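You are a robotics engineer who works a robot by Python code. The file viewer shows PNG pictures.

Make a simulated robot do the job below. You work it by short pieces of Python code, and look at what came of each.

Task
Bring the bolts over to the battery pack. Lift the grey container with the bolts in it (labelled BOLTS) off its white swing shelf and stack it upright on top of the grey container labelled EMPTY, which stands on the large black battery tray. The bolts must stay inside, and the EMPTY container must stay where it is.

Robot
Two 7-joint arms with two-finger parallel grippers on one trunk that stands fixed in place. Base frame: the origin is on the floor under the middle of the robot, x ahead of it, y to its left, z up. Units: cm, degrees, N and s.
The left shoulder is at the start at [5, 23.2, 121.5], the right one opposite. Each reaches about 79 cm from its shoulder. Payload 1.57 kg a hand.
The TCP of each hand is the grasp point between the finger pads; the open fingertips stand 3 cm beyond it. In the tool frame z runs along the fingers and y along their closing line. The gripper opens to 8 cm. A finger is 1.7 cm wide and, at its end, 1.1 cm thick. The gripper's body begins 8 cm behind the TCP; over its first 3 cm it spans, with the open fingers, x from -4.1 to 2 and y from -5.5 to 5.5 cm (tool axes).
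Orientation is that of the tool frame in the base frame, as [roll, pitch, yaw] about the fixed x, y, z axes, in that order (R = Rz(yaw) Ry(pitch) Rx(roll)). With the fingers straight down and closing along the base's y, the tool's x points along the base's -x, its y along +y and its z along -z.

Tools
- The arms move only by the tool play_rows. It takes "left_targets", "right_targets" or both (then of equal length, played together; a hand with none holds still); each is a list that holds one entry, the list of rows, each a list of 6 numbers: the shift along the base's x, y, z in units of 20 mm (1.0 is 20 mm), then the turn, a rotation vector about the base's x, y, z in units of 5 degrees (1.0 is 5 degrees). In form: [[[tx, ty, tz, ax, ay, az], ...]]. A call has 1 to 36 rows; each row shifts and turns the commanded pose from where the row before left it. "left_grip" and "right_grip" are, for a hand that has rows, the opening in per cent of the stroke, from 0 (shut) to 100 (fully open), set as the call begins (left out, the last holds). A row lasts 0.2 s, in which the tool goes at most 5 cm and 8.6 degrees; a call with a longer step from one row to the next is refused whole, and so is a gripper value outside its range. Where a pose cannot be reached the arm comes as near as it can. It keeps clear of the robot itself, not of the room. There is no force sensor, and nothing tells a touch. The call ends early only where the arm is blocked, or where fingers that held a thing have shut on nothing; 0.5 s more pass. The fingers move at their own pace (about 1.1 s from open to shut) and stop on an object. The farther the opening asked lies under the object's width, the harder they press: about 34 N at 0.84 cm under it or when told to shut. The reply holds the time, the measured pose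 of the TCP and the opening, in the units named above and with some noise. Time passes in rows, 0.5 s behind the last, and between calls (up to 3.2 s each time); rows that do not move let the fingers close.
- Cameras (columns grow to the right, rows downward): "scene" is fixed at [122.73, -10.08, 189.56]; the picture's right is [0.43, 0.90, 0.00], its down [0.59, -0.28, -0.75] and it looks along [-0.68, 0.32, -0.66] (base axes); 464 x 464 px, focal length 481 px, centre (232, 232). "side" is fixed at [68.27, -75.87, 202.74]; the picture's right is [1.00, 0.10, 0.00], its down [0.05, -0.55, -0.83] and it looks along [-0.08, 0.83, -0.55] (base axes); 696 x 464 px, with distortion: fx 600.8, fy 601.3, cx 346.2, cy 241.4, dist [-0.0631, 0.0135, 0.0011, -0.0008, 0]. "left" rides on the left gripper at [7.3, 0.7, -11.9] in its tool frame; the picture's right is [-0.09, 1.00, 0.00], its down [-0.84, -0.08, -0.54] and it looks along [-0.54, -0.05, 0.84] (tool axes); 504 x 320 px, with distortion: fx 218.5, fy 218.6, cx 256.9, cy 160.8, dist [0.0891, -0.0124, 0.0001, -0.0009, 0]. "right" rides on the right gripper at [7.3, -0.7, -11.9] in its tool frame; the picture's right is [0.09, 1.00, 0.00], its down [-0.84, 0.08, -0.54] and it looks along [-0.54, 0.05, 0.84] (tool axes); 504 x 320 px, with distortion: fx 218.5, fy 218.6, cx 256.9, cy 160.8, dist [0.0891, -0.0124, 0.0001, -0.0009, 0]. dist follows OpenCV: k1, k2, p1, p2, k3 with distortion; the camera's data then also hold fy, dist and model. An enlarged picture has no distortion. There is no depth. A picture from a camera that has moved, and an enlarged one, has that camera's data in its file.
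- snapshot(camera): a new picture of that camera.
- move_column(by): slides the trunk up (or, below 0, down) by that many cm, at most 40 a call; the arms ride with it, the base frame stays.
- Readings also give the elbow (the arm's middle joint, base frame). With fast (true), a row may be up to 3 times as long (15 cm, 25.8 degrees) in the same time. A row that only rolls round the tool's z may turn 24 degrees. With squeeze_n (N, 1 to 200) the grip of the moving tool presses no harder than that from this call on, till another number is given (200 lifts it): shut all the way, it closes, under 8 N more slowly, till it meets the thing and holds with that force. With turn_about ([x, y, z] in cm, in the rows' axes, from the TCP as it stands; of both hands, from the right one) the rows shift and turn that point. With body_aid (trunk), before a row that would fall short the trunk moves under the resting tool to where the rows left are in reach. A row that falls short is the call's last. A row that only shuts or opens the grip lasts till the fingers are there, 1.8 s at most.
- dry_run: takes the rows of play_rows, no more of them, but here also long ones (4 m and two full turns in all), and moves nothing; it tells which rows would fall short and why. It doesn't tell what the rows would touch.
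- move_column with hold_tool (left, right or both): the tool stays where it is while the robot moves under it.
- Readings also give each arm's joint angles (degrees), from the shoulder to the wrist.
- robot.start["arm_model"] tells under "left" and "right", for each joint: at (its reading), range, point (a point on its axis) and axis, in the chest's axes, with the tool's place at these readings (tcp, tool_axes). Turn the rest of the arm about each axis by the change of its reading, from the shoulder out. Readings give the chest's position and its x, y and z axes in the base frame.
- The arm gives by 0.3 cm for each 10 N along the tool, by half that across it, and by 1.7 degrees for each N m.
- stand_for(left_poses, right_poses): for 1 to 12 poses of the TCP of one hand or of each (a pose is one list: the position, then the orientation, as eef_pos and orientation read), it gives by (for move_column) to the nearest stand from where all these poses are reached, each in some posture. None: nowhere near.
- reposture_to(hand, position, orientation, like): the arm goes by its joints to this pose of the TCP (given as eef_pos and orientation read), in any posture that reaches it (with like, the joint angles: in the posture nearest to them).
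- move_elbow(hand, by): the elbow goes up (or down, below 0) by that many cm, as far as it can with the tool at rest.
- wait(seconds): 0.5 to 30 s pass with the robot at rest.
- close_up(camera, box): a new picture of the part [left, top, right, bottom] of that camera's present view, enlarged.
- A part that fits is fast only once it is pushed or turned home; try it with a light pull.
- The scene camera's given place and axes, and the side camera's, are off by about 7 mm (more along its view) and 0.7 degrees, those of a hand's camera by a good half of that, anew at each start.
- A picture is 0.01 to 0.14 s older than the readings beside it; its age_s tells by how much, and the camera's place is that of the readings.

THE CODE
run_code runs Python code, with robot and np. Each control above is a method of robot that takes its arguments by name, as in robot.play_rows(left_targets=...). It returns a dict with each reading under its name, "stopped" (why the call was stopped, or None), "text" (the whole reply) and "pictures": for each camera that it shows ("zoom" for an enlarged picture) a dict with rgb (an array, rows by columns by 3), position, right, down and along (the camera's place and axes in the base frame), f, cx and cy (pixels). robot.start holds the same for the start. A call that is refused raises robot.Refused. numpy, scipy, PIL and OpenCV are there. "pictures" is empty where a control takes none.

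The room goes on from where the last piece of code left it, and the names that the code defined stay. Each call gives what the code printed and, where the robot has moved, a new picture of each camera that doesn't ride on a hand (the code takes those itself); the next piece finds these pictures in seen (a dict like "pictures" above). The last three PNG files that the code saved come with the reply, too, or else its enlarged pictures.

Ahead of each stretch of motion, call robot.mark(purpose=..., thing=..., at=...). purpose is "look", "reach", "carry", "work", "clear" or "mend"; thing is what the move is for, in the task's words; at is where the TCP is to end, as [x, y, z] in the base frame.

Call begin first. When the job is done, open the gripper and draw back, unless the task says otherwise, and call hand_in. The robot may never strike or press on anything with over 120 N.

Request:
begin()

```text
The code runs in /workdir/runs/start0.
t: 0.0
left_eef_pos: [23.1, 26.0, 138.75]
left_orientation: [180.0, 0.1, 179.8]
left_grip_width: 8.0
left_joint angles: [10.8, 144.5, 35.3, 94.0, -23.3, 115.2, -145.8]
left_elbow: [2.3, 39.32, 146.0]
right_eef_pos: [28.42, 0.31, 139.68]
right_orientation: [179.9, -0.1, 180.0]
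right_grip_width: 8.01
right_joint angles: [150.0, 4.1, -91.5, 63.7, -33.6, 115.2, -107.5]
right_elbow: [19.92, -23.23, 147.07]
trunk travel left (down, up): [-38.3, 6.0]
chest position: [-0.11, 0.03, 121.41]
chest axes: [[1.0, -0.0002, 0.0], [0.0002, 1.0, 0.0], [0.0, 0.0, 1.0]]
at 0 s; pictures: scene, side
```

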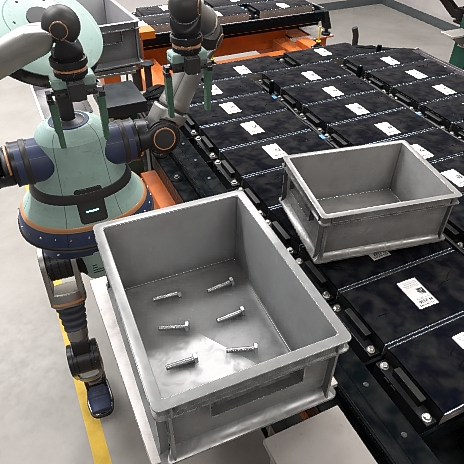

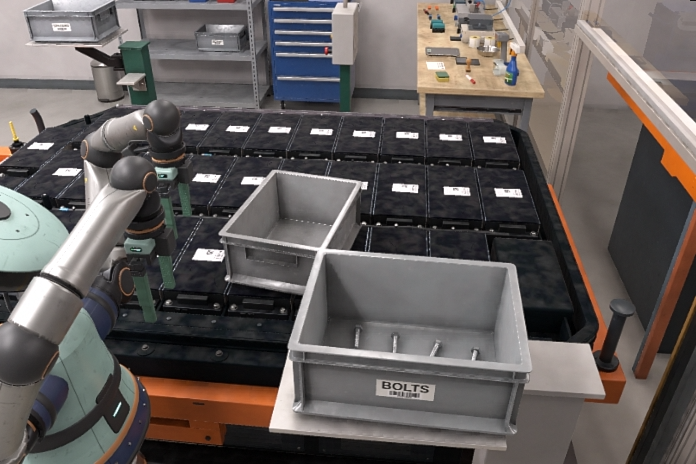

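```python
import json
from PIL import Image
print(robot.start.keys())
print(robot.start['text'])
print(json.dumps(robot.start['arm_model'],default=lambda o: o.tolist() if hasattr(o,'tolist') else str(o)))
for k,v in robot.start['pictures'].items():
    print(k,{a:b for a,b in v.items() if a!='rgb'})
for c in ['scene','side']:
    im=Image.fromarray(robot.start['pictures'][c]['rgb']); im.resize((im.width*2,im.height*2),Image.LANCZOS).save(f'{c}2.png')
```

```text
dict_keys(['stopped', 'text', 't', 'left_eef_pos', 'left_orientation', 'left_grip_width', 'left_joint angles', 'left_elbow', 'right_eef_pos', 'right_orientation', 'right_grip_width', 'right_joint angles', 'right_elbow', 'trunk travel left (down, up)', 'chest position', 'chest axes', 'pictures', 'arm_model'])
t: 0.0
left_eef_pos: [23.1, 26.0, 138.75]
left_orientation: [180.0, 0.1, 179.8]
left_grip_width: 8.0
left_joint angles: [10.8, 144.5, 35.3, 94.0, -23.3, 115.2, -145.8]
left_elbow: [2.3, 39.32, 146.0]
right_eef_pos: [28.42, 0.31, 139.68]
right_orientation: [179.9, -0.1, 180.0]
right_grip_width: 8.01
right_joint angles: [150.0, 4.1, -91.5, 63.7, -33.6, 115.2, -107.5]
right_elbow: [19.92, -23.23, 147.07]
trunk travel left (down, up): [-38.3, 6.0]
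chest position: [-0.11, 0.03, 121.41]
chest axes: [[1.0, -0.0002, 0.0], [0.0002, 1.0, 0.0], [0.0, 0.0, 1.0]]
{"left": {"at": [10.8, 144.46, 35.29, 94.04, -23.28, 115.16, -145.78], "range": [[-66.0, 170.0], [-23.0, 147.0], [-147.0, 147.0], [2.0, 144.0], [-164.0, 164.0], [-115.0, 115.0], [-172.0, 172.0]], "point": [[5.0, 16.77, 0.0], [5.0, 23.21, 0.0], [3.65, 28.35, 7.06], [1.99, 39.39, 24.5], [8.61, 35.83, 30.04], [23.1, 25.95, 38.29], [23.1, 25.95, 32.79]], "axis": [[0.0, -1.0, 0.0], [0.9823, 0.0, 0.1873], [0.1524, -0.5813, -0.7993], [0.6564, 0.6641, -0.3579], [-0.7478, 0.5099, -0.4253], [0.5635, 0.8261, -0.0002], [0.0, 0.0002, 1.0]], "slides": [false, false, false, false, false, false, false], "tcp": [23.1, 25.95, 17.29], "tool_axes": [[-1.0, 0.0014, 0.0], [0.0014, 1.0, -0.0002], [0.0, -0.0002, -1.0]]}, "right": {"at": [150.0, 4.12, -91.54, 63.69, -33.65, 115.16, -107.55], "range": [[-66.0, 170.0], [-23.0, 147.0], [-147.0, 147.0], [2.0, 144.0], [-164.0, 164.0], [-115.0, 115.0], [-172.0, 172.0]], "point": [[5.0, -16.77, 0.0], [5.0, -23.21, 0.0], [9.41, -23.84, 7.63], [19.8, -23.33, 25.54], [23.15, -16.48, 30.93], [28.46, 0.23, 39.2], [28.46, 0.23, 33.7]], "axis": [[0.0, -1.0, 0.0], [0.866, 0.0, -0.5], [0.4987, -0.0718, 0.8638], [-0.8648, 0.0268, 0.5015], [0.2741, 0.862, 0.4265], [-0.9531, 0.3028, 0.0004], [0.0001, 0.0015, -1.0]], "slides": [false, false, false, false, false, false, false], "tcp": [28.46, 0.26, 18.2], "tool_axes": [[-1.0, 0.0013, -0.0001], [0.0013, 1.0, 0.0015], [0.0001, 0.0015, -1.0]]}}
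scene {'position': array([122.73, -10.08, 189.56]), 'right': array([0.4304, 0.9026, 0.    ]), 'down': array([ 0.595 , -0.2837, -0.752 ]), 'along': array([-0.6788,  0.3237, -0.6591]), 'f': 480.9, 'cx': 232.0, 'cy': 232.0, 'age_s': 0.088}
right {'position': array([ 21.11,  -0.35, 151.54]), 'right': array([-0.09  ,  0.996 ,  0.0016]), 'down': array([0.8377, 0.0748, 0.5411]), 'along': array([ 0.5387,  0.0499, -0.841 ]), 'f': 218.5, 'cx': 256.9, 'cy': 160.8, 'fy': 218.6, 'dist': array([ 0.0891, -0.0124,  0.0001, -0.0009,  0.    ]), 'model': 'radial', 'age_s': 0.082}
left {'position': array([ 15.73,  26.59, 150.54]), 'right': array([ 9.350e-02,  9.956e-01, -1.000e-04]), 'down': array([ 0.8364, -0.0784,  0.5425]), 'along': array([ 0.5401, -0.0508, -0.8401]), 'f': 218.5, 'cx': 256.9, 'cy': 160.8, 'fy': 218.6, 'dist': array([ 0.0891, -0.0124,  0.0001, -0.0009,  0.    ]), 'model': 'radial', 'age_s': 0.093}
side {'position': array([ 68.27, -75.87, 202.74]), 'right': array([0.9953, 0.0969, 0.    ]), 'down': array([ 0.0537, -0.5522, -0.832 ]), 'along': array([-0.0806,  0.8281, -0.5548]), 'f': 600.8, 'cx': 346.2, 'cy': 241.4, 'fy': 601.3, 'dist': array([-0.0631,  0.0135,  0.0011, -0.0008,  0.    ]), 'model': 'radial', 'age_s': 0.085}
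at 0 s; pictures: scene2.png, side2.png
```

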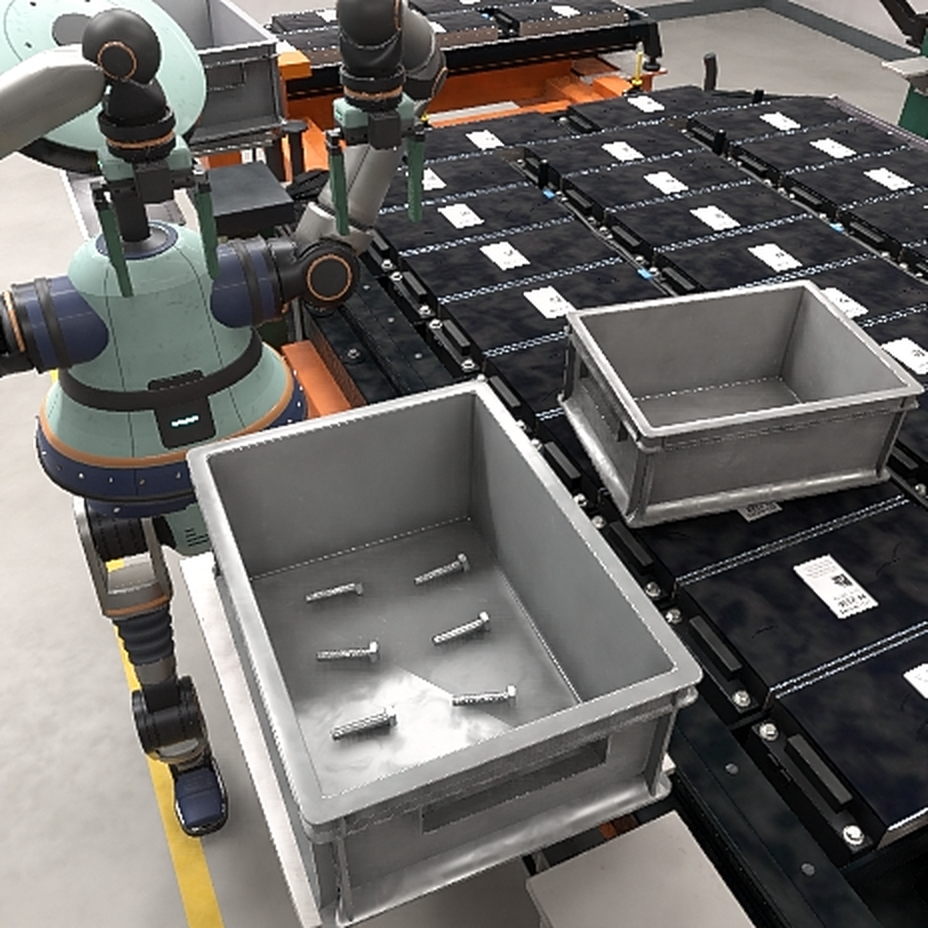

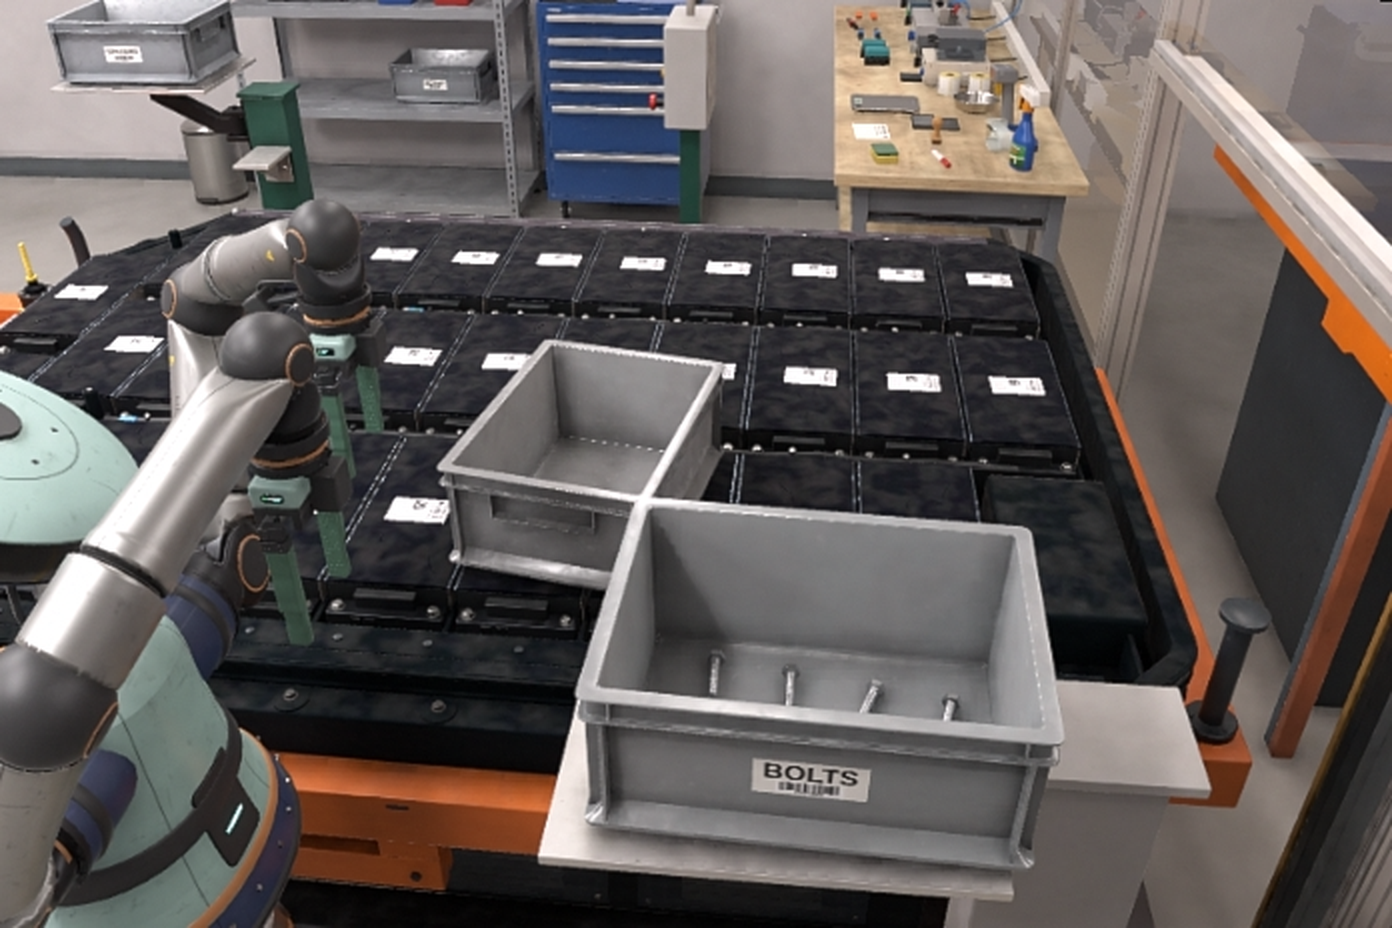

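```python
import cv2
for c in ['left','right']:
    im=Image.fromarray(robot.start['pictures'][c]['rgb']); im.resize((im.width*2,im.height*2),Image.LANCZOS).save(f'{c}2.png')
r=robot.close_up(camera='side',box=[270,230,550,450])
print(r['text']); z=r['pictures']['zoom']; print({a:b for a,b in z.items() if a!='rgb'}, z['rgb'].shape)
Image.fromarray(z['rgb']).save('z1.png'); zsB=z
```

```text
2.06 times; it has an f, cx and cy of its own
{'position': array([ 68.27, -75.87, 202.74]), 'right': array([0.9953, 0.0969, 0.    ]), 'down': array([ 0.0537, -0.5522, -0.832 ]), 'along': array([-0.0806,  0.8281, -0.5548]), 'f': 1239.2, 'cx': 213.6, 'cy': 23.8, 'age_s': 0.085} (460, 696, 3)
at 0 s; pictures: left2.png, right2.png, z1.png
```

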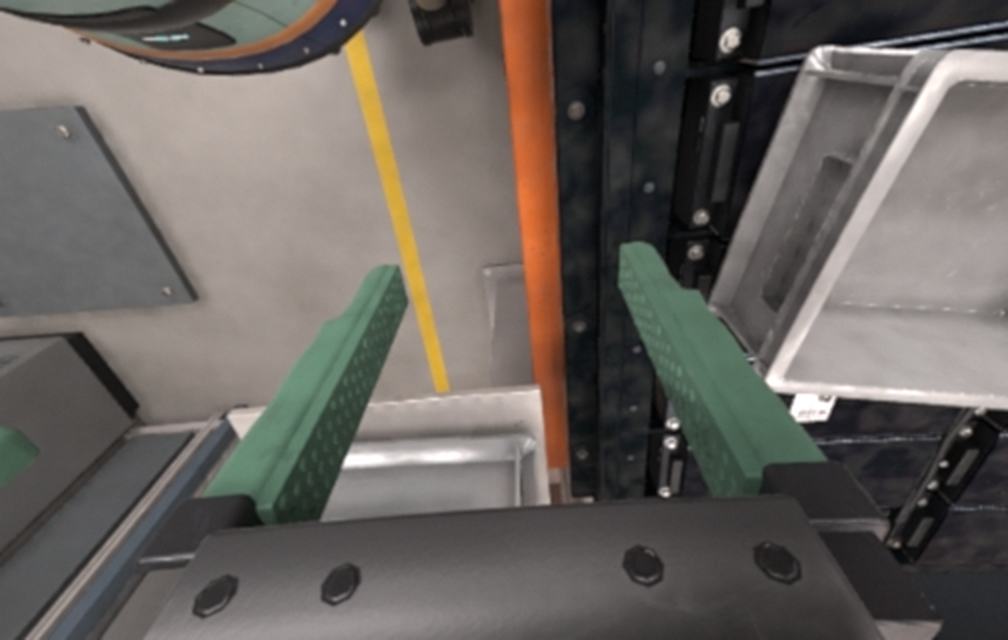

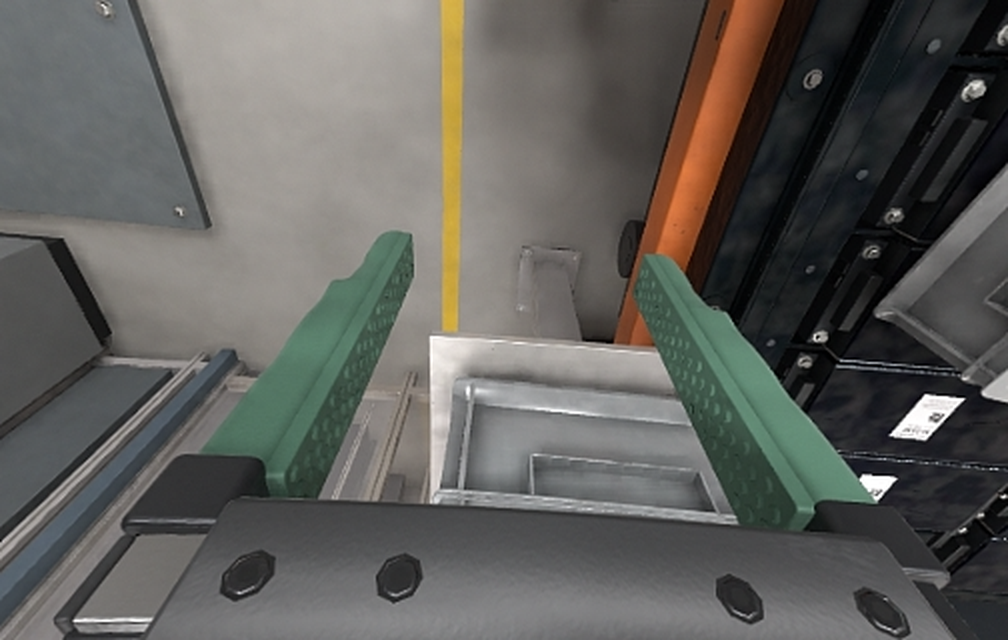

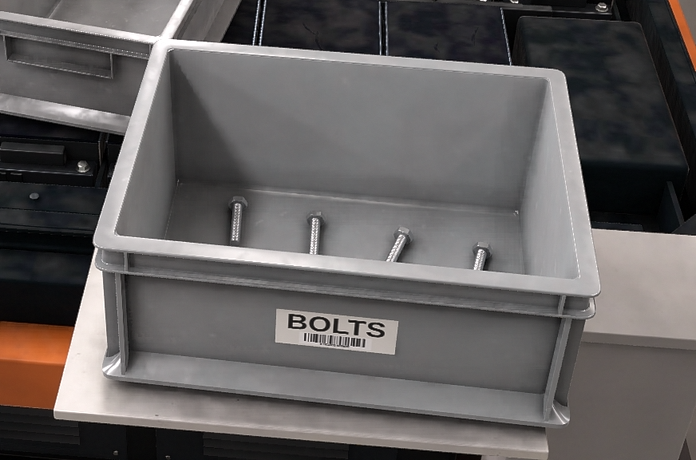

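```python
Z={}
def zoom(cam,box,name,scale=1):
    r=robot.close_up(camera=cam,box=box); z=r['pictures']['zoom']; Z[name]=z
    im=Image.fromarray(z['rgb'])
    if scale!=1: im=im.resize((im.width*scale,im.height*scale),Image.LANCZOS)
    im.save(name+'.png'); print(name,z['rgb'].shape,z['f'],z['cx'],z['cy'])
    return z
zoom('scene',[80,180,364,464],'scB',2)
zoom('scene',[274,105,464,295],'scE',2)
zoom('side',[195,160,395,310],'sdE',2)
```

```text
scB (464, 464, 3) 785.7 248.3 85.0
scE (464, 464, 3) 1174.4 -102.6 310.1
sdE (460, 696, 3) 1833.9 505.1 249.6
at 0 s; pictures: scB.png, scE.png, sdE.png
```

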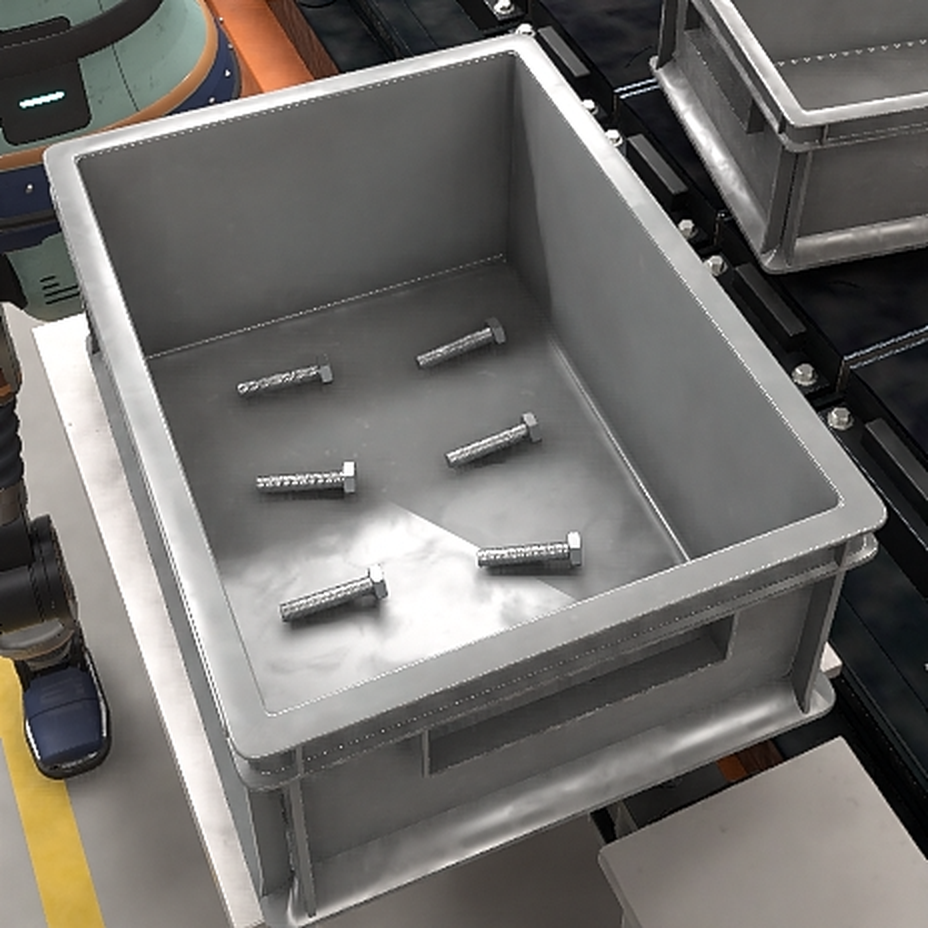

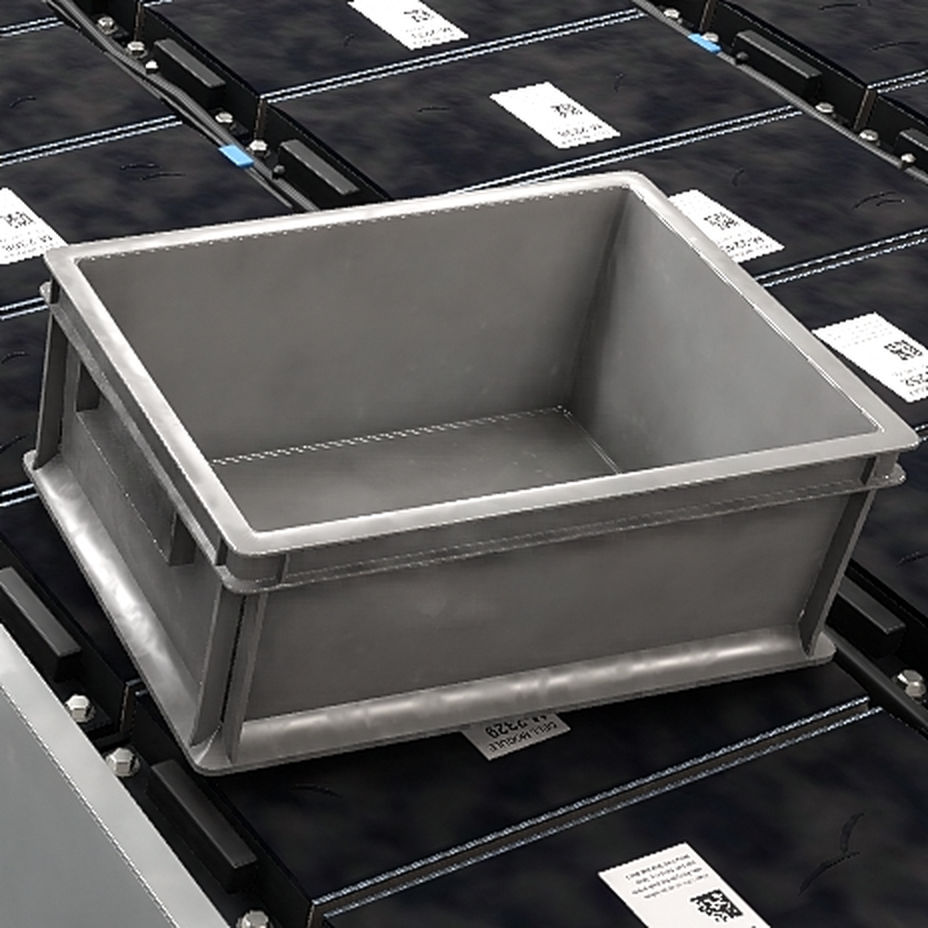

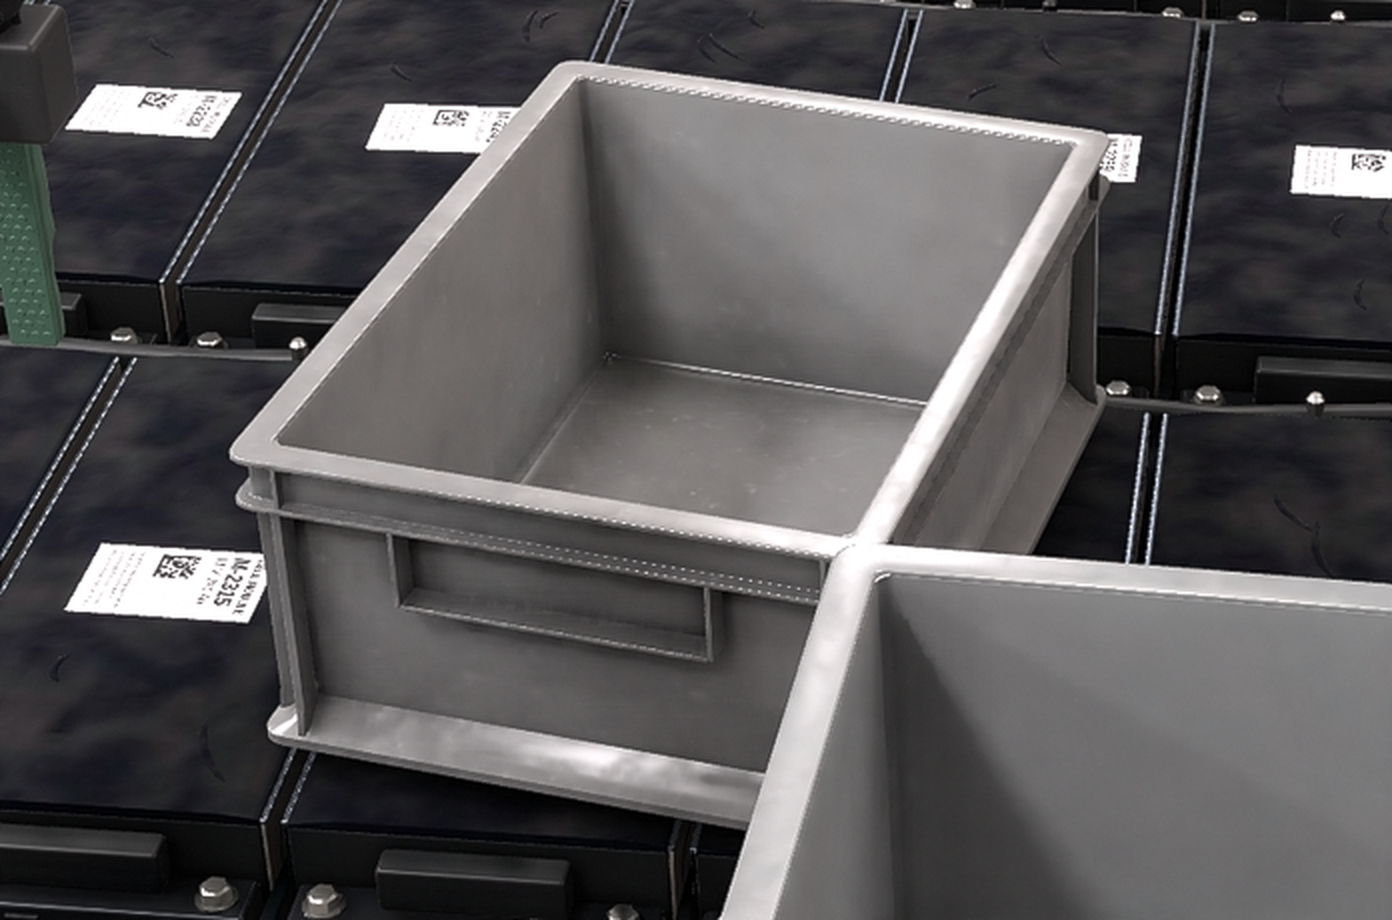

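```python
zoom('side',[270,230,550,450],'sdB',2)
def ray(c,u,v):
    fy=c.get('fy',c['f'])
    if 'dist' in c and c['dist'] is not None:
        K=np.array([[c['f'],0,c['cx']],[0,fy,c['cy']],[0,0,1]])
        x,y=cv2.undistortPoints(np.array([[[u,v]]],float),K,np.array(c['dist']))[0,0]
    else: x=(u-c['cx'])/c['f']; y=(v-c['cy'])/fy
    d=np.array(c['along'])+x*np.array(c['right'])+y*np.array(c['down'])
    return np.array(c['position'],float),d/np.linalg.norm(d)
def proj(c,P):
    P=np.atleast_2d(P)-c['position']; x=P@c['right']/(P@c['along']); y=P@c['down']/(P@c['along'])
    if 'dist' in c and c['dist'] is not None:
        k1,k2,p1,p2,k3=c['dist']; r2=x*x+y*y; k=1+k1*r2+k2*r2**2
        x,y=x*k+2*p1*x*y+p2*(r2+2*x*x), y*k+p1*(r2+2*y*y)+2*p2*x*y
    return np.c_[c['f']*x+c['cx'],c.get('fy',c['f'])*y+c['cy']]
def tri(rays):
    A=np.zeros((3,3));b=np.zeros(3)
    for o,d in rays:
        M=np.eye(3)-np.outer(d,d);A+=M;b+=M@o
    p=np.linalg.solve(A,b)
    return p,[float(np.linalg.norm(np.cross(p-o,d))) for o,d in rays]
def onz(c,u,v,z):
    o,d=ray(c,u,v); return o+d*(z-o[2])/d[2]
np.set_printoptions(precision=2,suppress=True)
# inner corners
scB=np.array([[76,157],[517,51],[843,503],[271,715]])/2
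sdB=np.array([[113,233],[168,48],[549,79],[581,280]])
for a,b in zip(scB,sdB): print(tri([ray(Z['scB'],*a),ray(Z['sdB'],*b)]))
scE=np.array([[76,260],[628,185],[884,430],[252,531]])/2
sdE=np.array([[275,443],[578,77],[1076,141],[853,537]])/2
for a,b in zip(scE,sdE): print(tri([ray(Z['scE'],*a),ray(Z['sdE'],*b)]))
print('floor corner',tri([ray(Z['scB'],505/2,257/2),ray(Z['sdB'],178,181)]),tri([ray(Z['scE'],568/2,408/2),ray(Z['sdE'],608/2,355/2)]))
```

```text
sdB (460, 696, 3) 1239.2 213.6 23.8
(array([ 52.96,  -2.66, 132.63]), [0.08167529615131029, 0.08167529615133204])
(array([ 54.08,  24.1 , 132.3 ]), [0.2569977862287321, 0.2569977862287583])
(array([ 90.9 ,  22.08, 132.78]), [0.08311206512604348, 0.083112065126027])
(array([ 89.9 ,  -4.27, 132.82]), [0.14026565073189948, 0.1402656507319085])
(array([ 23.05,  55.96, 114.7 ]), [0.5271150140196202, 0.5271150140196317])
(array([ 29.52,  92.  , 114.33]), [0.8119989304564688, 0.8119989304564574])
(array([ 56.  ,  86.69, 114.81]), [0.7702672246098996, 0.770267224609884])
(array([ 49.46,  50.5 , 115.26]), [0.4232370803566086, 0.423237080356592])
floor corner (array([ 54.98,  22.92, 116.08]), [0.2411291726492629, 0.24112917264926995]) (array([30.3 , 91.08, 98.01]), [0.783559025782667, 0.7835590257826611])
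at 0 s; pictures: sdB.png
```

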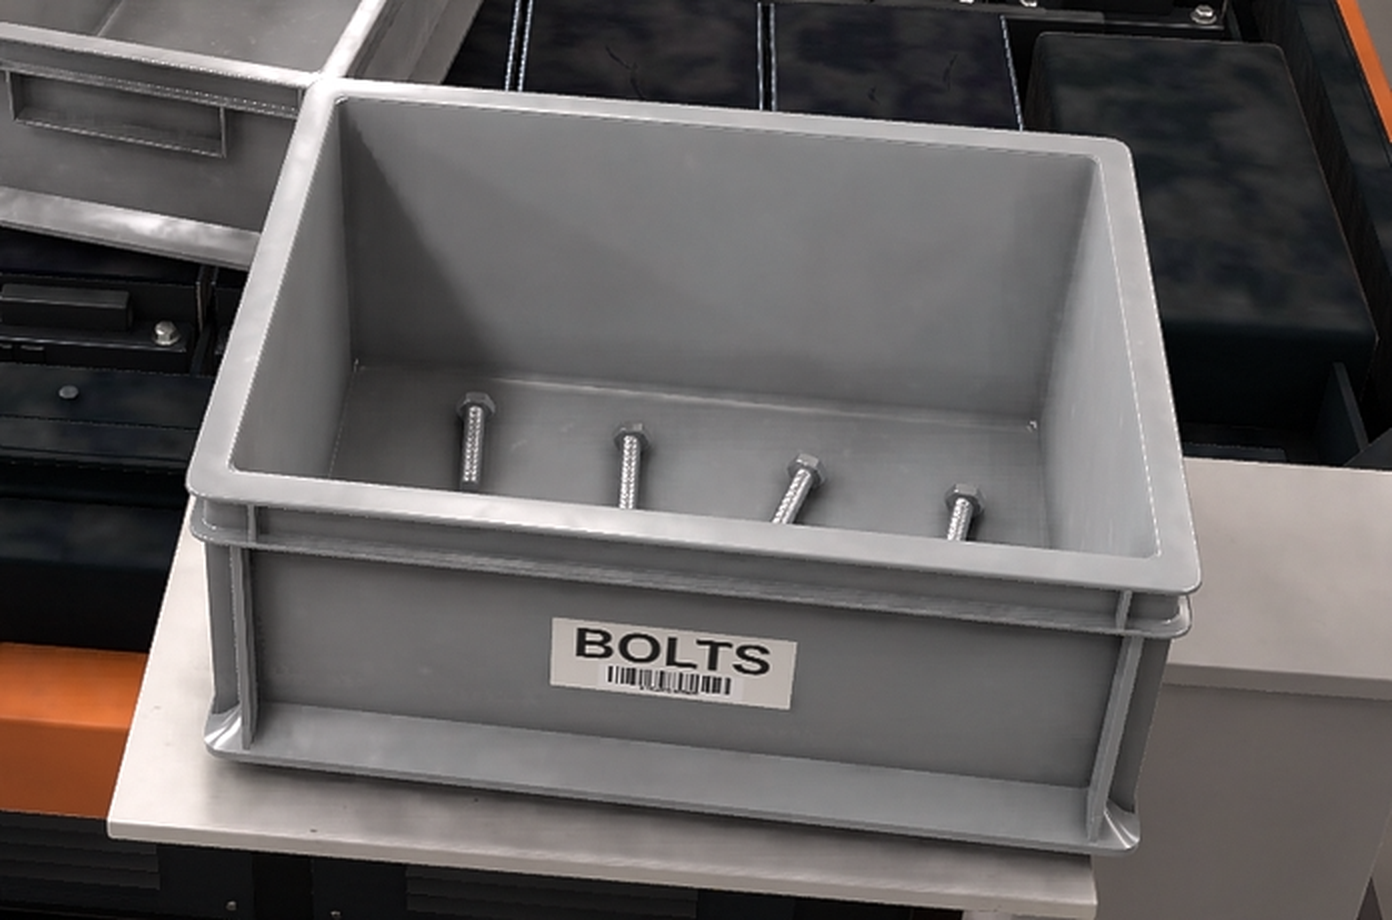

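```python
zoom('side',[210,222,326,299],'sdE_front',2)
zoom('side',[275,335,400,425],'sdB_corner',2)
zoom('right',[205,160,375,270],'rt_B',2)
```

```text
sdE_front (460, 696, 3) 3577.5 814.6 115.9
sdB_corner (460, 696, 3) 3042.0 392.0 -474.3
rt_B (319, 504, 3) 648.1 157.2 2.2
at 0 s; pictures: sdE_front.png, sdB_corner.png, rt_B.png
```

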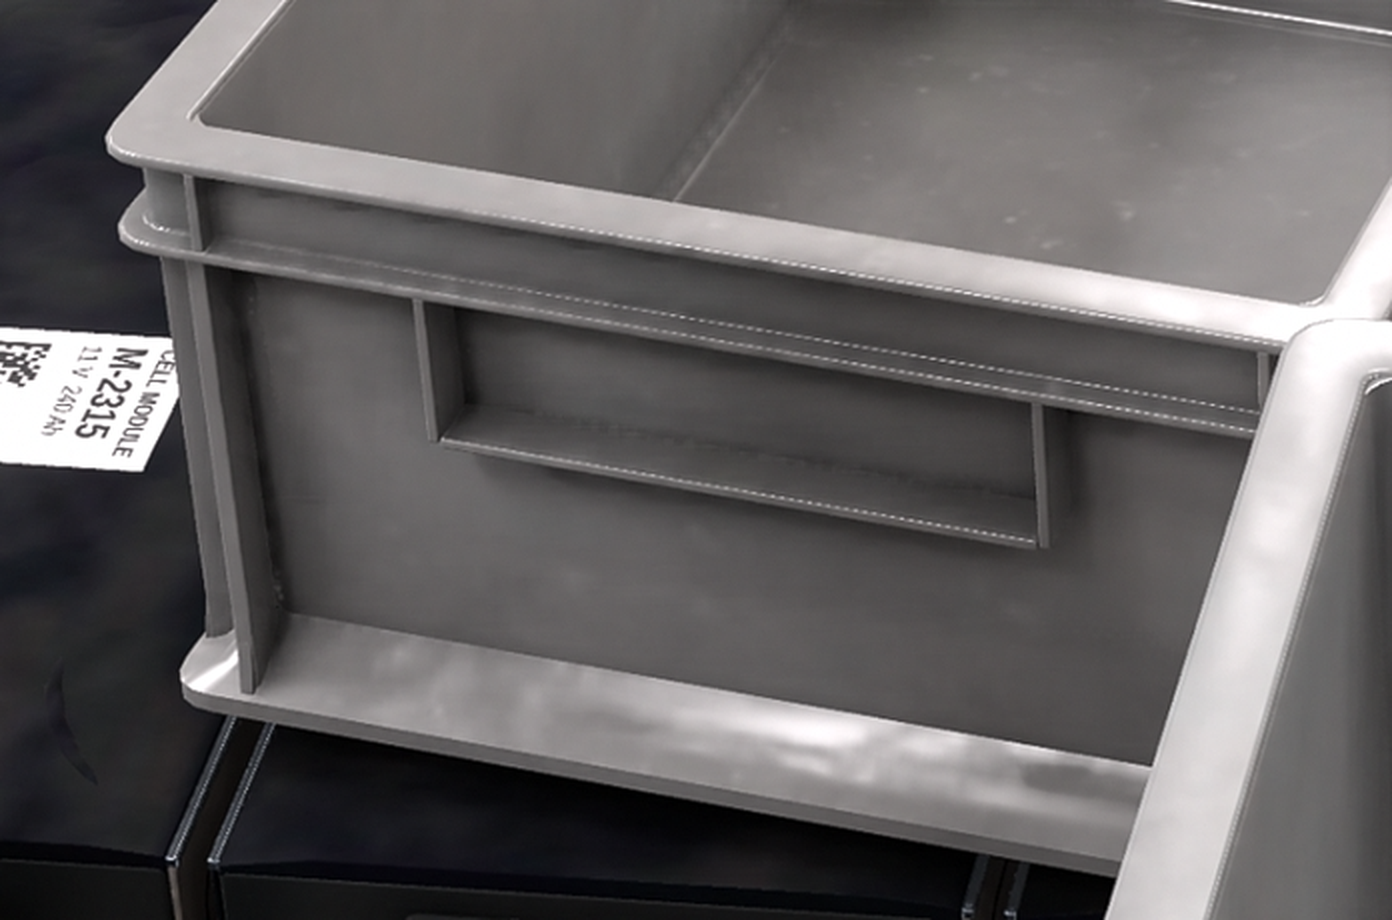

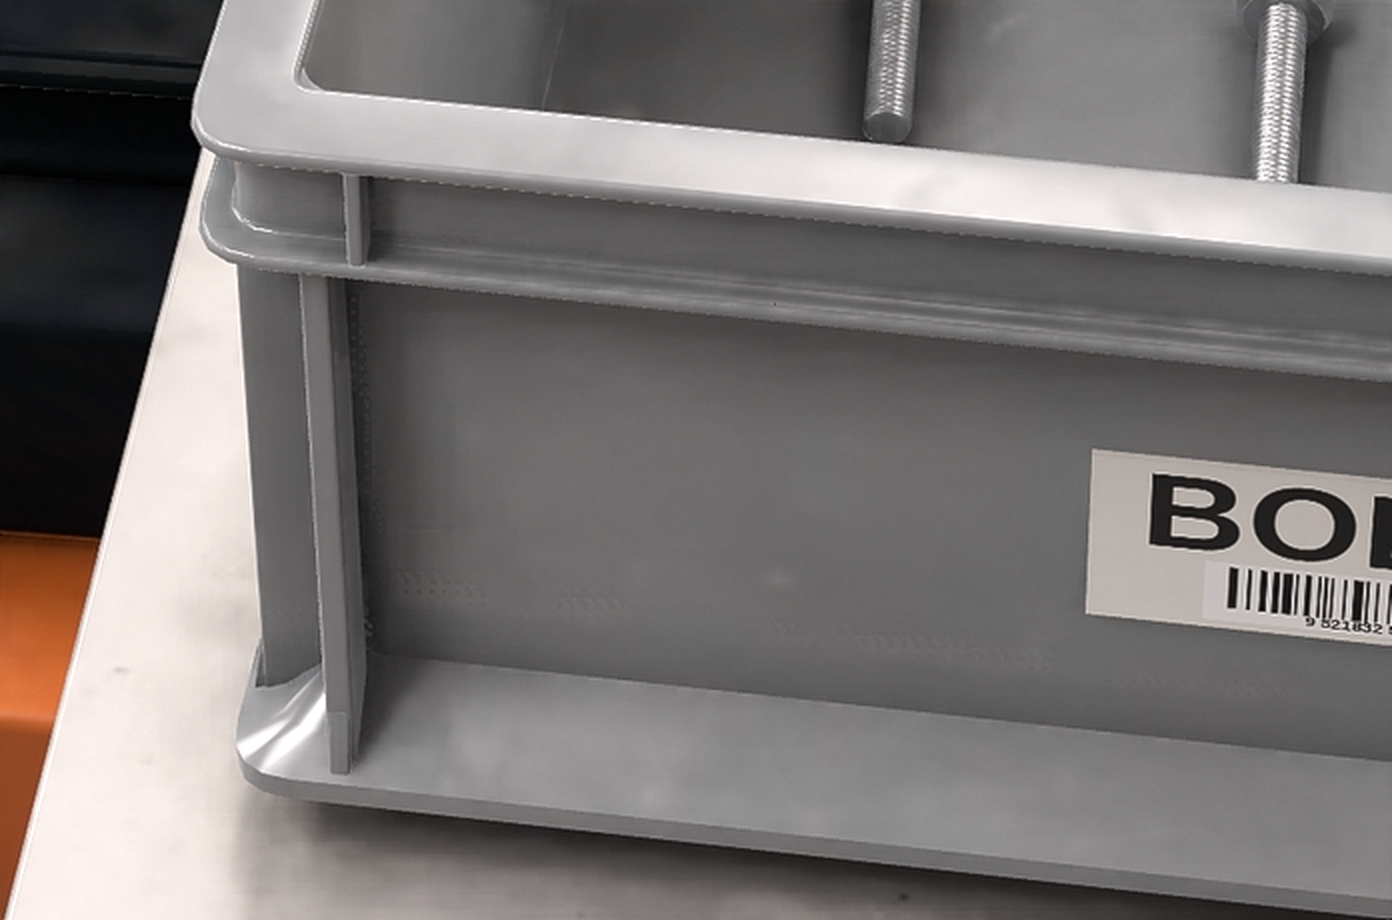

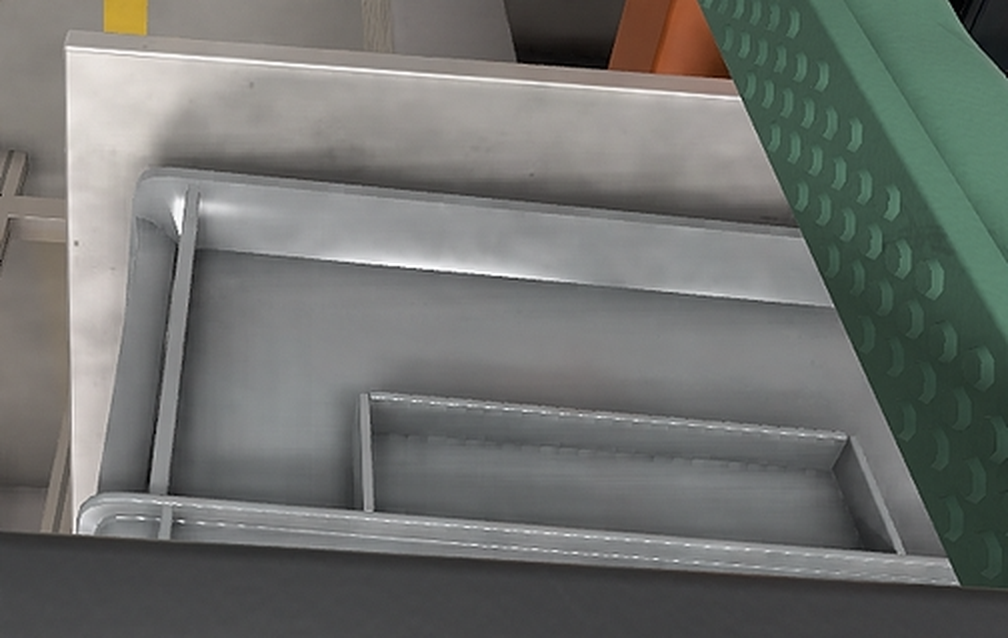

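```python
from scipy.spatial.transform import Rotation as Rot
def Rm(o): return Rot.from_euler('xyz',o,degrees=True).as_matrix()
S=robot.start
def draw(name,pts=None,lines=None,scale=2,out=None,c=None):
    z=Z[name] if c is None else c
    im=cv2.resize(np.ascontiguousarray(z['rgb']),None,fx=scale,fy=scale,interpolation=cv2.INTER_CUBIC)
    if lines is not None:
        for L,col in lines:
            uv=proj(z,L)*scale
            cv2.polylines(im,[np.round(uv*16).astype(np.int32)],False,col,1,cv2.LINE_AA,4)
    if pts is not None:
        for u,v in proj(z,pts)*scale: cv2.circle(im,(int(round(u)),int(round(v))),3,(255,0,0),1)
    Image.fromarray(im).save(out or name+'.png')
def tips(h,S=S):
    R=Rm(S[h+'_orientation']);p=np.array(S[h+'_eef_pos']);w=S[h+'_grip_width']/2
    return np.array([p+R@np.array([x,y,3]) for y in(-w,w) for x in(-.85,.85)])
zoom('scene',[40,75,120,155],'scRt'); draw('scRt',tips('right'))
zoom('scene',[150,50,230,130],'scLt'); draw('scLt',tips('left'))
zoom('side',[70,195,270,330],'sdT'); draw('sdT',np.r_[tips('left'),tips('right')])
```

```text
scRt (464, 464, 3) 2789.1 1113.6 910.6
scLt (464, 464, 3) 2789.1 475.6 1055.6
sdT (460, 696, 3) 2021.0 946.7 158.3
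at 0 s; pictures: scRt.png, scLt.png, sdT.png
```

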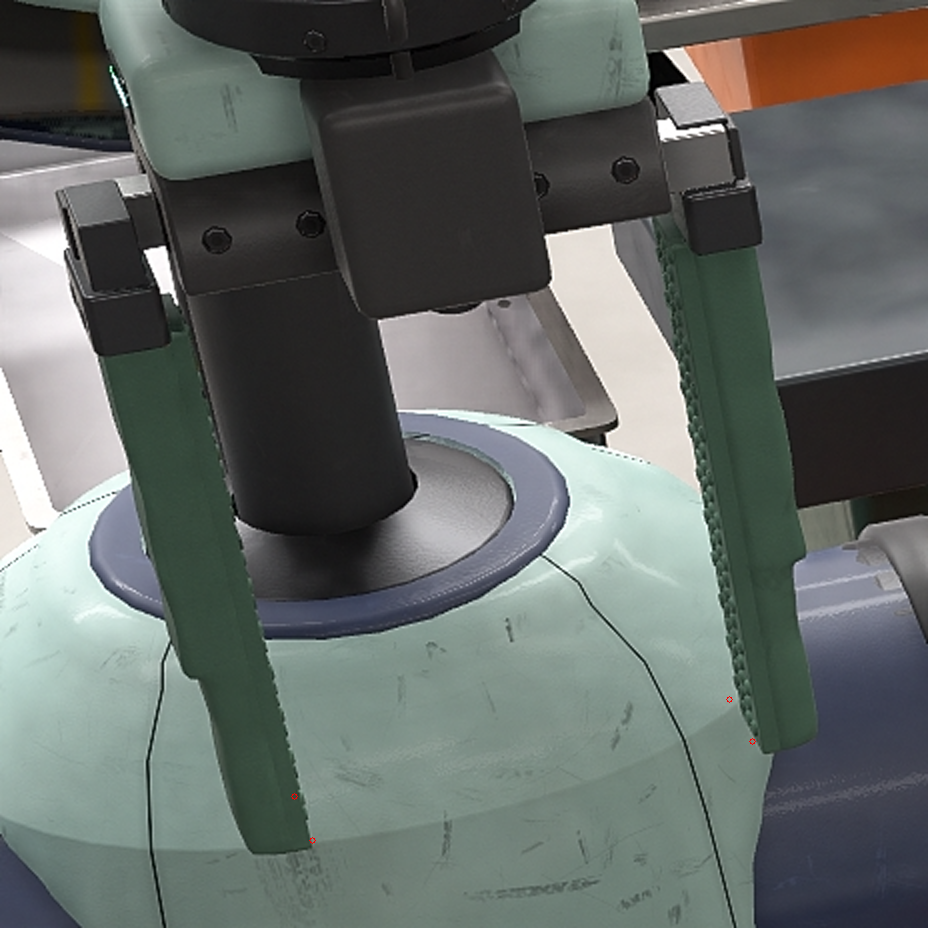

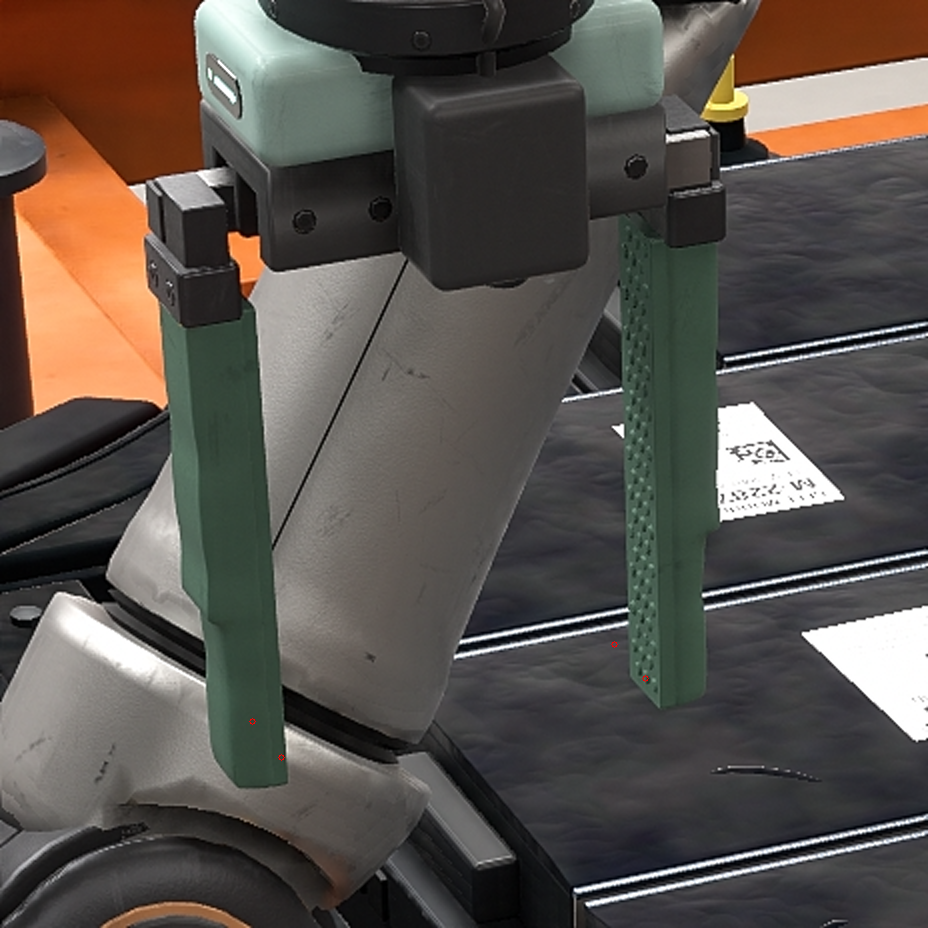

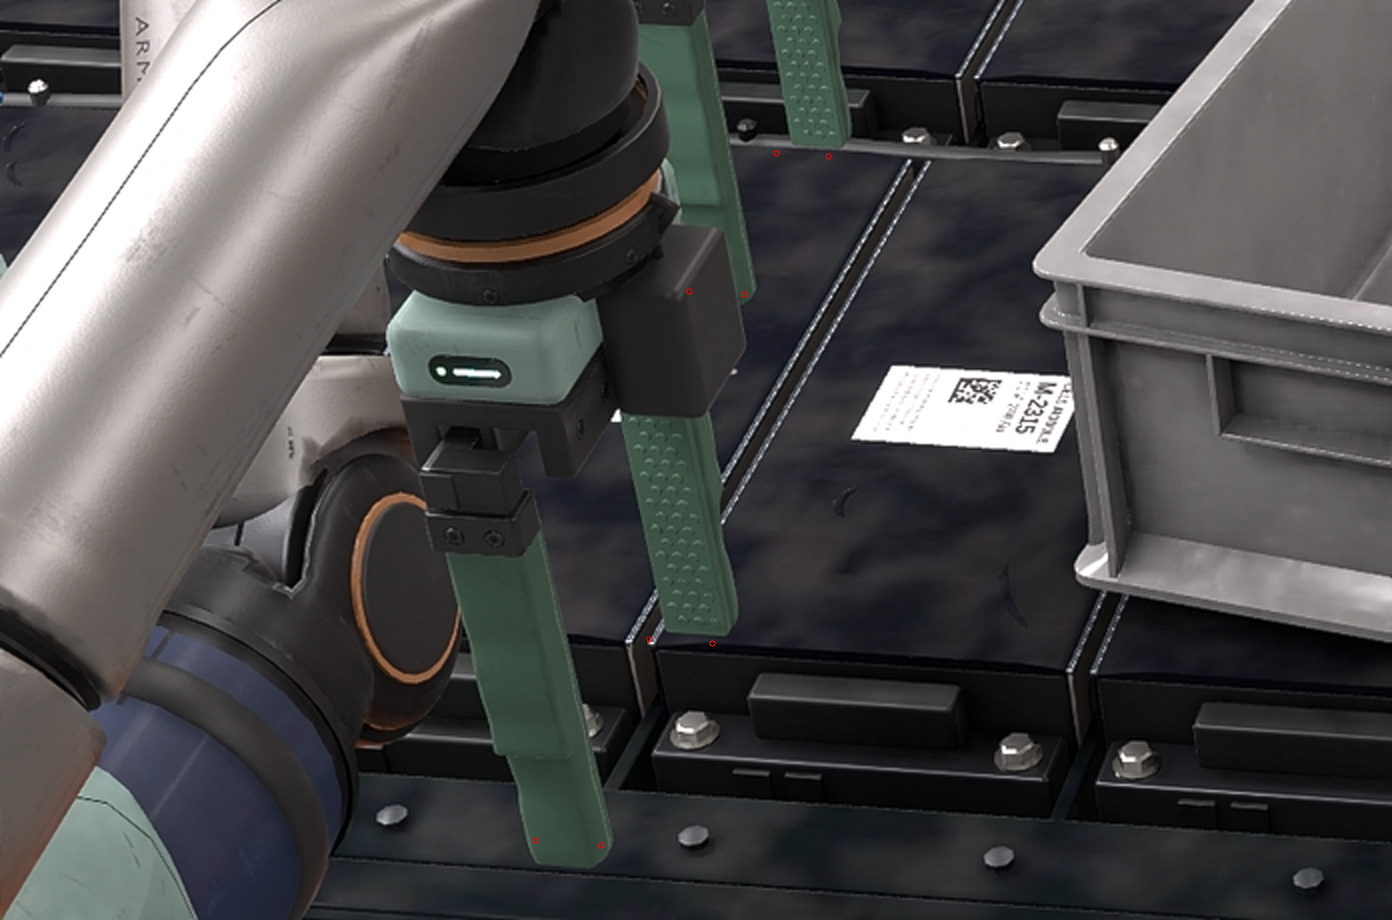

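```python
from scipy.optimize import least_squares
Z['L0']=S['pictures']['left'];Z['R0']=S['pictures']['right']
camof={'scB':'scene','scE':'scene','scRt':'scene','scLt':'scene','sdB':'side','sdE':'side','sdT':'side','sdE_front':'side','sdB_corner':'side','rt_B':'right','L0':'left','R0':'right'}
def corr(c,p):
    c2=dict(c); A=np.c_[c['right'],c['down'],c['along']]
    A2=A@Rot.from_rotvec(np.radians(p[3:6])).as_matrix()
    c2['position']=np.array(c['position'])+A@p[:3]; c2['right'],c2['down'],c2['along']=A2.T
    return c2
tR=tips('right');tL=tips('left')
# fixed points: (img, uv(2x), P)
fx=[('scRt',(311,848),tR[0]),('scRt',(761,751),tR[2]),('scLt',(287,783),tL[0]),('scLt',(661,707),tL[2]),('scLt',(632,677),tL[3]),
    ('sdT',(725,635),tR[2]),('sdT',(665,632),tR[3]),('sdT',(842,149),tL[2]),('sdT',(792,146),tL[3])]
# box points: (img, uv(2x), box, func of shape)
def ic(su,sv): return lambda s:np.array([su*s['a'],sv*s['b'],0])
def hc(su,sv): return lambda s:np.array([su*s['hu'],sv*s['hv'],-s['hw']])
def rb(su,sv): return lambda s:np.array([su*s['ru'],sv*s['rv'],-s['rw']])  # short-wall rib foot
def fc(su,sv): return lambda s:np.array([su*s['fu'],sv*s['fv'],-s['fw']])
bp=[('scB',(76,157),'B',ic(-1,-1)),('scB',(517,51),'B',ic(-1,1)),('scB',(843,503),'B',ic(1,1)),('scB',(271,715),'B',ic(1,-1)),
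 ('sdB',(229,468),'B',ic(-1,-1)),('sdB',(336,96),'B',ic(-1,1)),('sdB',(1098,156),'B',ic(1,1)),('sdB',(1160,558),'B',ic(1,-1)),
 ('scE',(76,260),'E',ic(-1,1)),('scE',(628,185),'E',ic(1,1)),('scE',(884,430),'E',ic(1,-1)),('scE',(252,531),'E',ic(-1,-1)),
 ('sdE',(275,443),'E',ic(-1,1)),('sdE',(578,77),'E',ic(1,1)),('sdE',(1076,141),'E',ic(1,-1)),('sdE',(853,537),'E',ic(-1,-1)),
 ('sdE_front',(194,122),'E',ic(-1,1)),('sdE_front',(1320,304),'E',ic(-1,-1)),
 ('sdE_front',(430,443),'E',hc(-1,1)),('sdE_front',(1049,549),'E',hc(-1,-1)),
 ('rt_B',(360,392),'B',hc(-1,-1)),('rt_B',(857,433),'B',hc(-1,1)),
 ('scB',(425,778),'B',hc(1,-1)),('scB',(728,659),'B',hc(1,1)),
 ('sdE_front',(247,692),'E',rb(-1,1)),('rt_B',(193,190),'B',rb(-1,-1)),('scB',(312,916),'B',rb(1,-1)),('scB',(806,713),'B',rb(1,1)),
 ('scB',(505,257),'B',fc(-1,1)),('sdB',(357,362),'B',fc(-1,1)),('sdB',(1033,425),'B',fc(1,1)),('scE',(568,408),'E',fc(1,1)),('sdE',(608,355),'E',fc(1,1)),
 ('L0',(826,156),'E',hc(-1,1)),('L0',(761,298),'E',hc(-1,-1))]
keys=['a','b','hu','hv','hw','ru','rv','rw','fu','fv','fw']; s0=[18.3,13.3,19.7,7,7,19.8,12.5,15,17.5,12.5,16.4]
cams=['scene','side','left','right']
def unpack(x):
    C={c:x[6*i:6*i+6] for i,c in enumerate(cams)}
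    return C,{'B':x[24:28],'E':x[28:32]},dict(zip(keys,x[32:]))
def bx(b,p): return b[:3]+Rm([0,0,b[3]])@p
def res(x,show=False):
    C,B,s=unpack(x);r=[]
    items=[(n,uv,P) for n,uv,P in fx]+[(n,uv,bx(B[b],f(s))) for n,uv,b,f in bp]
    for n,uv,P in items:
        c=corr(Z[n],C[camof[n]]); e=(proj(c,P)[0]-(np.array(uv)+.5)/2)*((P-c['position'])@c['along'])/c['f']
        if show: print(n,uv,e)
        r+=list(e/(0.3 if n=='L0' else 0.08))
    for c in cams:
        k=1 if c in('scene','side') else .55
        r+=list(C[c][:3]/(np.array([.4,.4,.7])*k))+list(C[c][3:]/(.4*k))
    return np.array(r)
x0=np.r_[np.zeros(24),72,9.8,132.6,-2.7,39.5,71.3,114.8,79.5,s0]
sol=least_squares(res,x0,loss='soft_l1'); res(sol.x,True)
C,BB,sh=unpack(sol.x); print(C,BB,sh)
cov=np.linalg.inv(sol.jac.T@sol.jac); print(np.sqrt(np.diag(cov))[24:])
```

```text
scRt (311, 848) [ 0.1  -0.05]
scRt (761, 751) [-0.04  0.04]
scLt (287, 783) [ 0.12 -0.01]
scLt (661, 707) [-0.05  0.06]
scLt (632, 677) [-0.1  -0.03]
sdT (725, 635) [0.01 0.05]
sdT (665, 632) [-0.07  0.01]
sdT (842, 149) [ 0.07 -0.03]
sdT (792, 146) [-0.01 -0.02]
scB (76, 157) [0.09 0.02]
scB (517, 51) [-0.1  -0.02]
scB (843, 503) [-0.01  0.06]
scB (271, 715) [-0.1  -0.05]
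sdB (229, 468) [0.02 0.01]
sdB (336, 96) [0.1  0.02]
sdB (1098, 156) [-0.03  0.01]
sdB (1160, 558) [-0.09 -0.01]
scE (76, 260) [-0.07 -0.02]
scE (628, 185) [ 0.1  -0.06]
scE (884, 430) [0.04 0.  ]
scE (252, 531) [0.19 0.11]
sdE (275, 443) [-0.08  0.01]
sdE (578, 77) [ 0.09 -0.1 ]
sdE (1076, 141) [-0.01  0.03]
sdE (853, 537) [-0.06 -0.01]
sdE_front (194, 122) [-0.05  0.02]
sdE_front (1320, 304) [0.   0.03]
sdE_front (430, 443) [ 0.03 -0.01]
sdE_front (1049, 549) [ 0.05 -0.  ]
rt_B (360, 392) [0.04 0.03]
rt_B (857, 433) [-0.07  0.02]
scB (425, 778) [-0.01  0.03]
scB (728, 659) [0.06 0.05]
sdE_front (247, 692) [-0.    0.02]
rt_B (193, 190) [ 0.   -0.05]
scB (312, 916) [ 0.02 -0.07]
scB (806, 713) [ 0.04 -0.02]
scB (505, 257) [-0.09 -0.01]
sdB (357, 362) [-0.01  0.01]
sdB (1033, 425) [ 0.05 -0.06]
scE (568, 408) [-0.23  0.02]
sdE (608, 355) [-0.    0.01]
L0 (826, 156) [ 0.16 -0.25]
L0 (761, 298) [-0.22  0.08]
{'scene': array([-0.02,  0.1 ,  0.17,  0.43,  0.09, -0.89]), 'side': array([-0.33,  0.26,  0.85,  0.07, -0.16, -0.17]), 'left': array([-0.02, -0.08, -0.14,  0.07, -0.  , -0.02]), 'right': array([-0.11,  0.09,  0.36, -0.01, -0.11,  0.12])} {'B': array([ 71.33,  10.32, 132.25,  -1.99]), 'E': array([ 38.45,  71.9 , 114.89,  79.98])} {'a': np.float64(18.361782674633137), 'b': np.float64(13.331167844295608), 'hu': np.float64(19.984695660059963), 'hv': np.float64(7.438064662274517), 'hw': np.float64(6.562680924843088), 'ru': np.float64(19.89130128489496), 'rv': np.float64(12.988021812147998), 'rw': np.float64(14.898262524771528), 'fu': np.float64(17.53396418519806), 'fv': np.float64(12.490527350453462), 'fw': np.float64(16.404414744317638)}
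[0.15 0.13 0.11 0.15 0.15 0.25 0.17 0.16 0.06 0.05 0.13 0.05 0.12 0.14
 0.08 0.18 0.09 0.11 0.12]
at 0 s; pictures: none, as the robot has not moved
```

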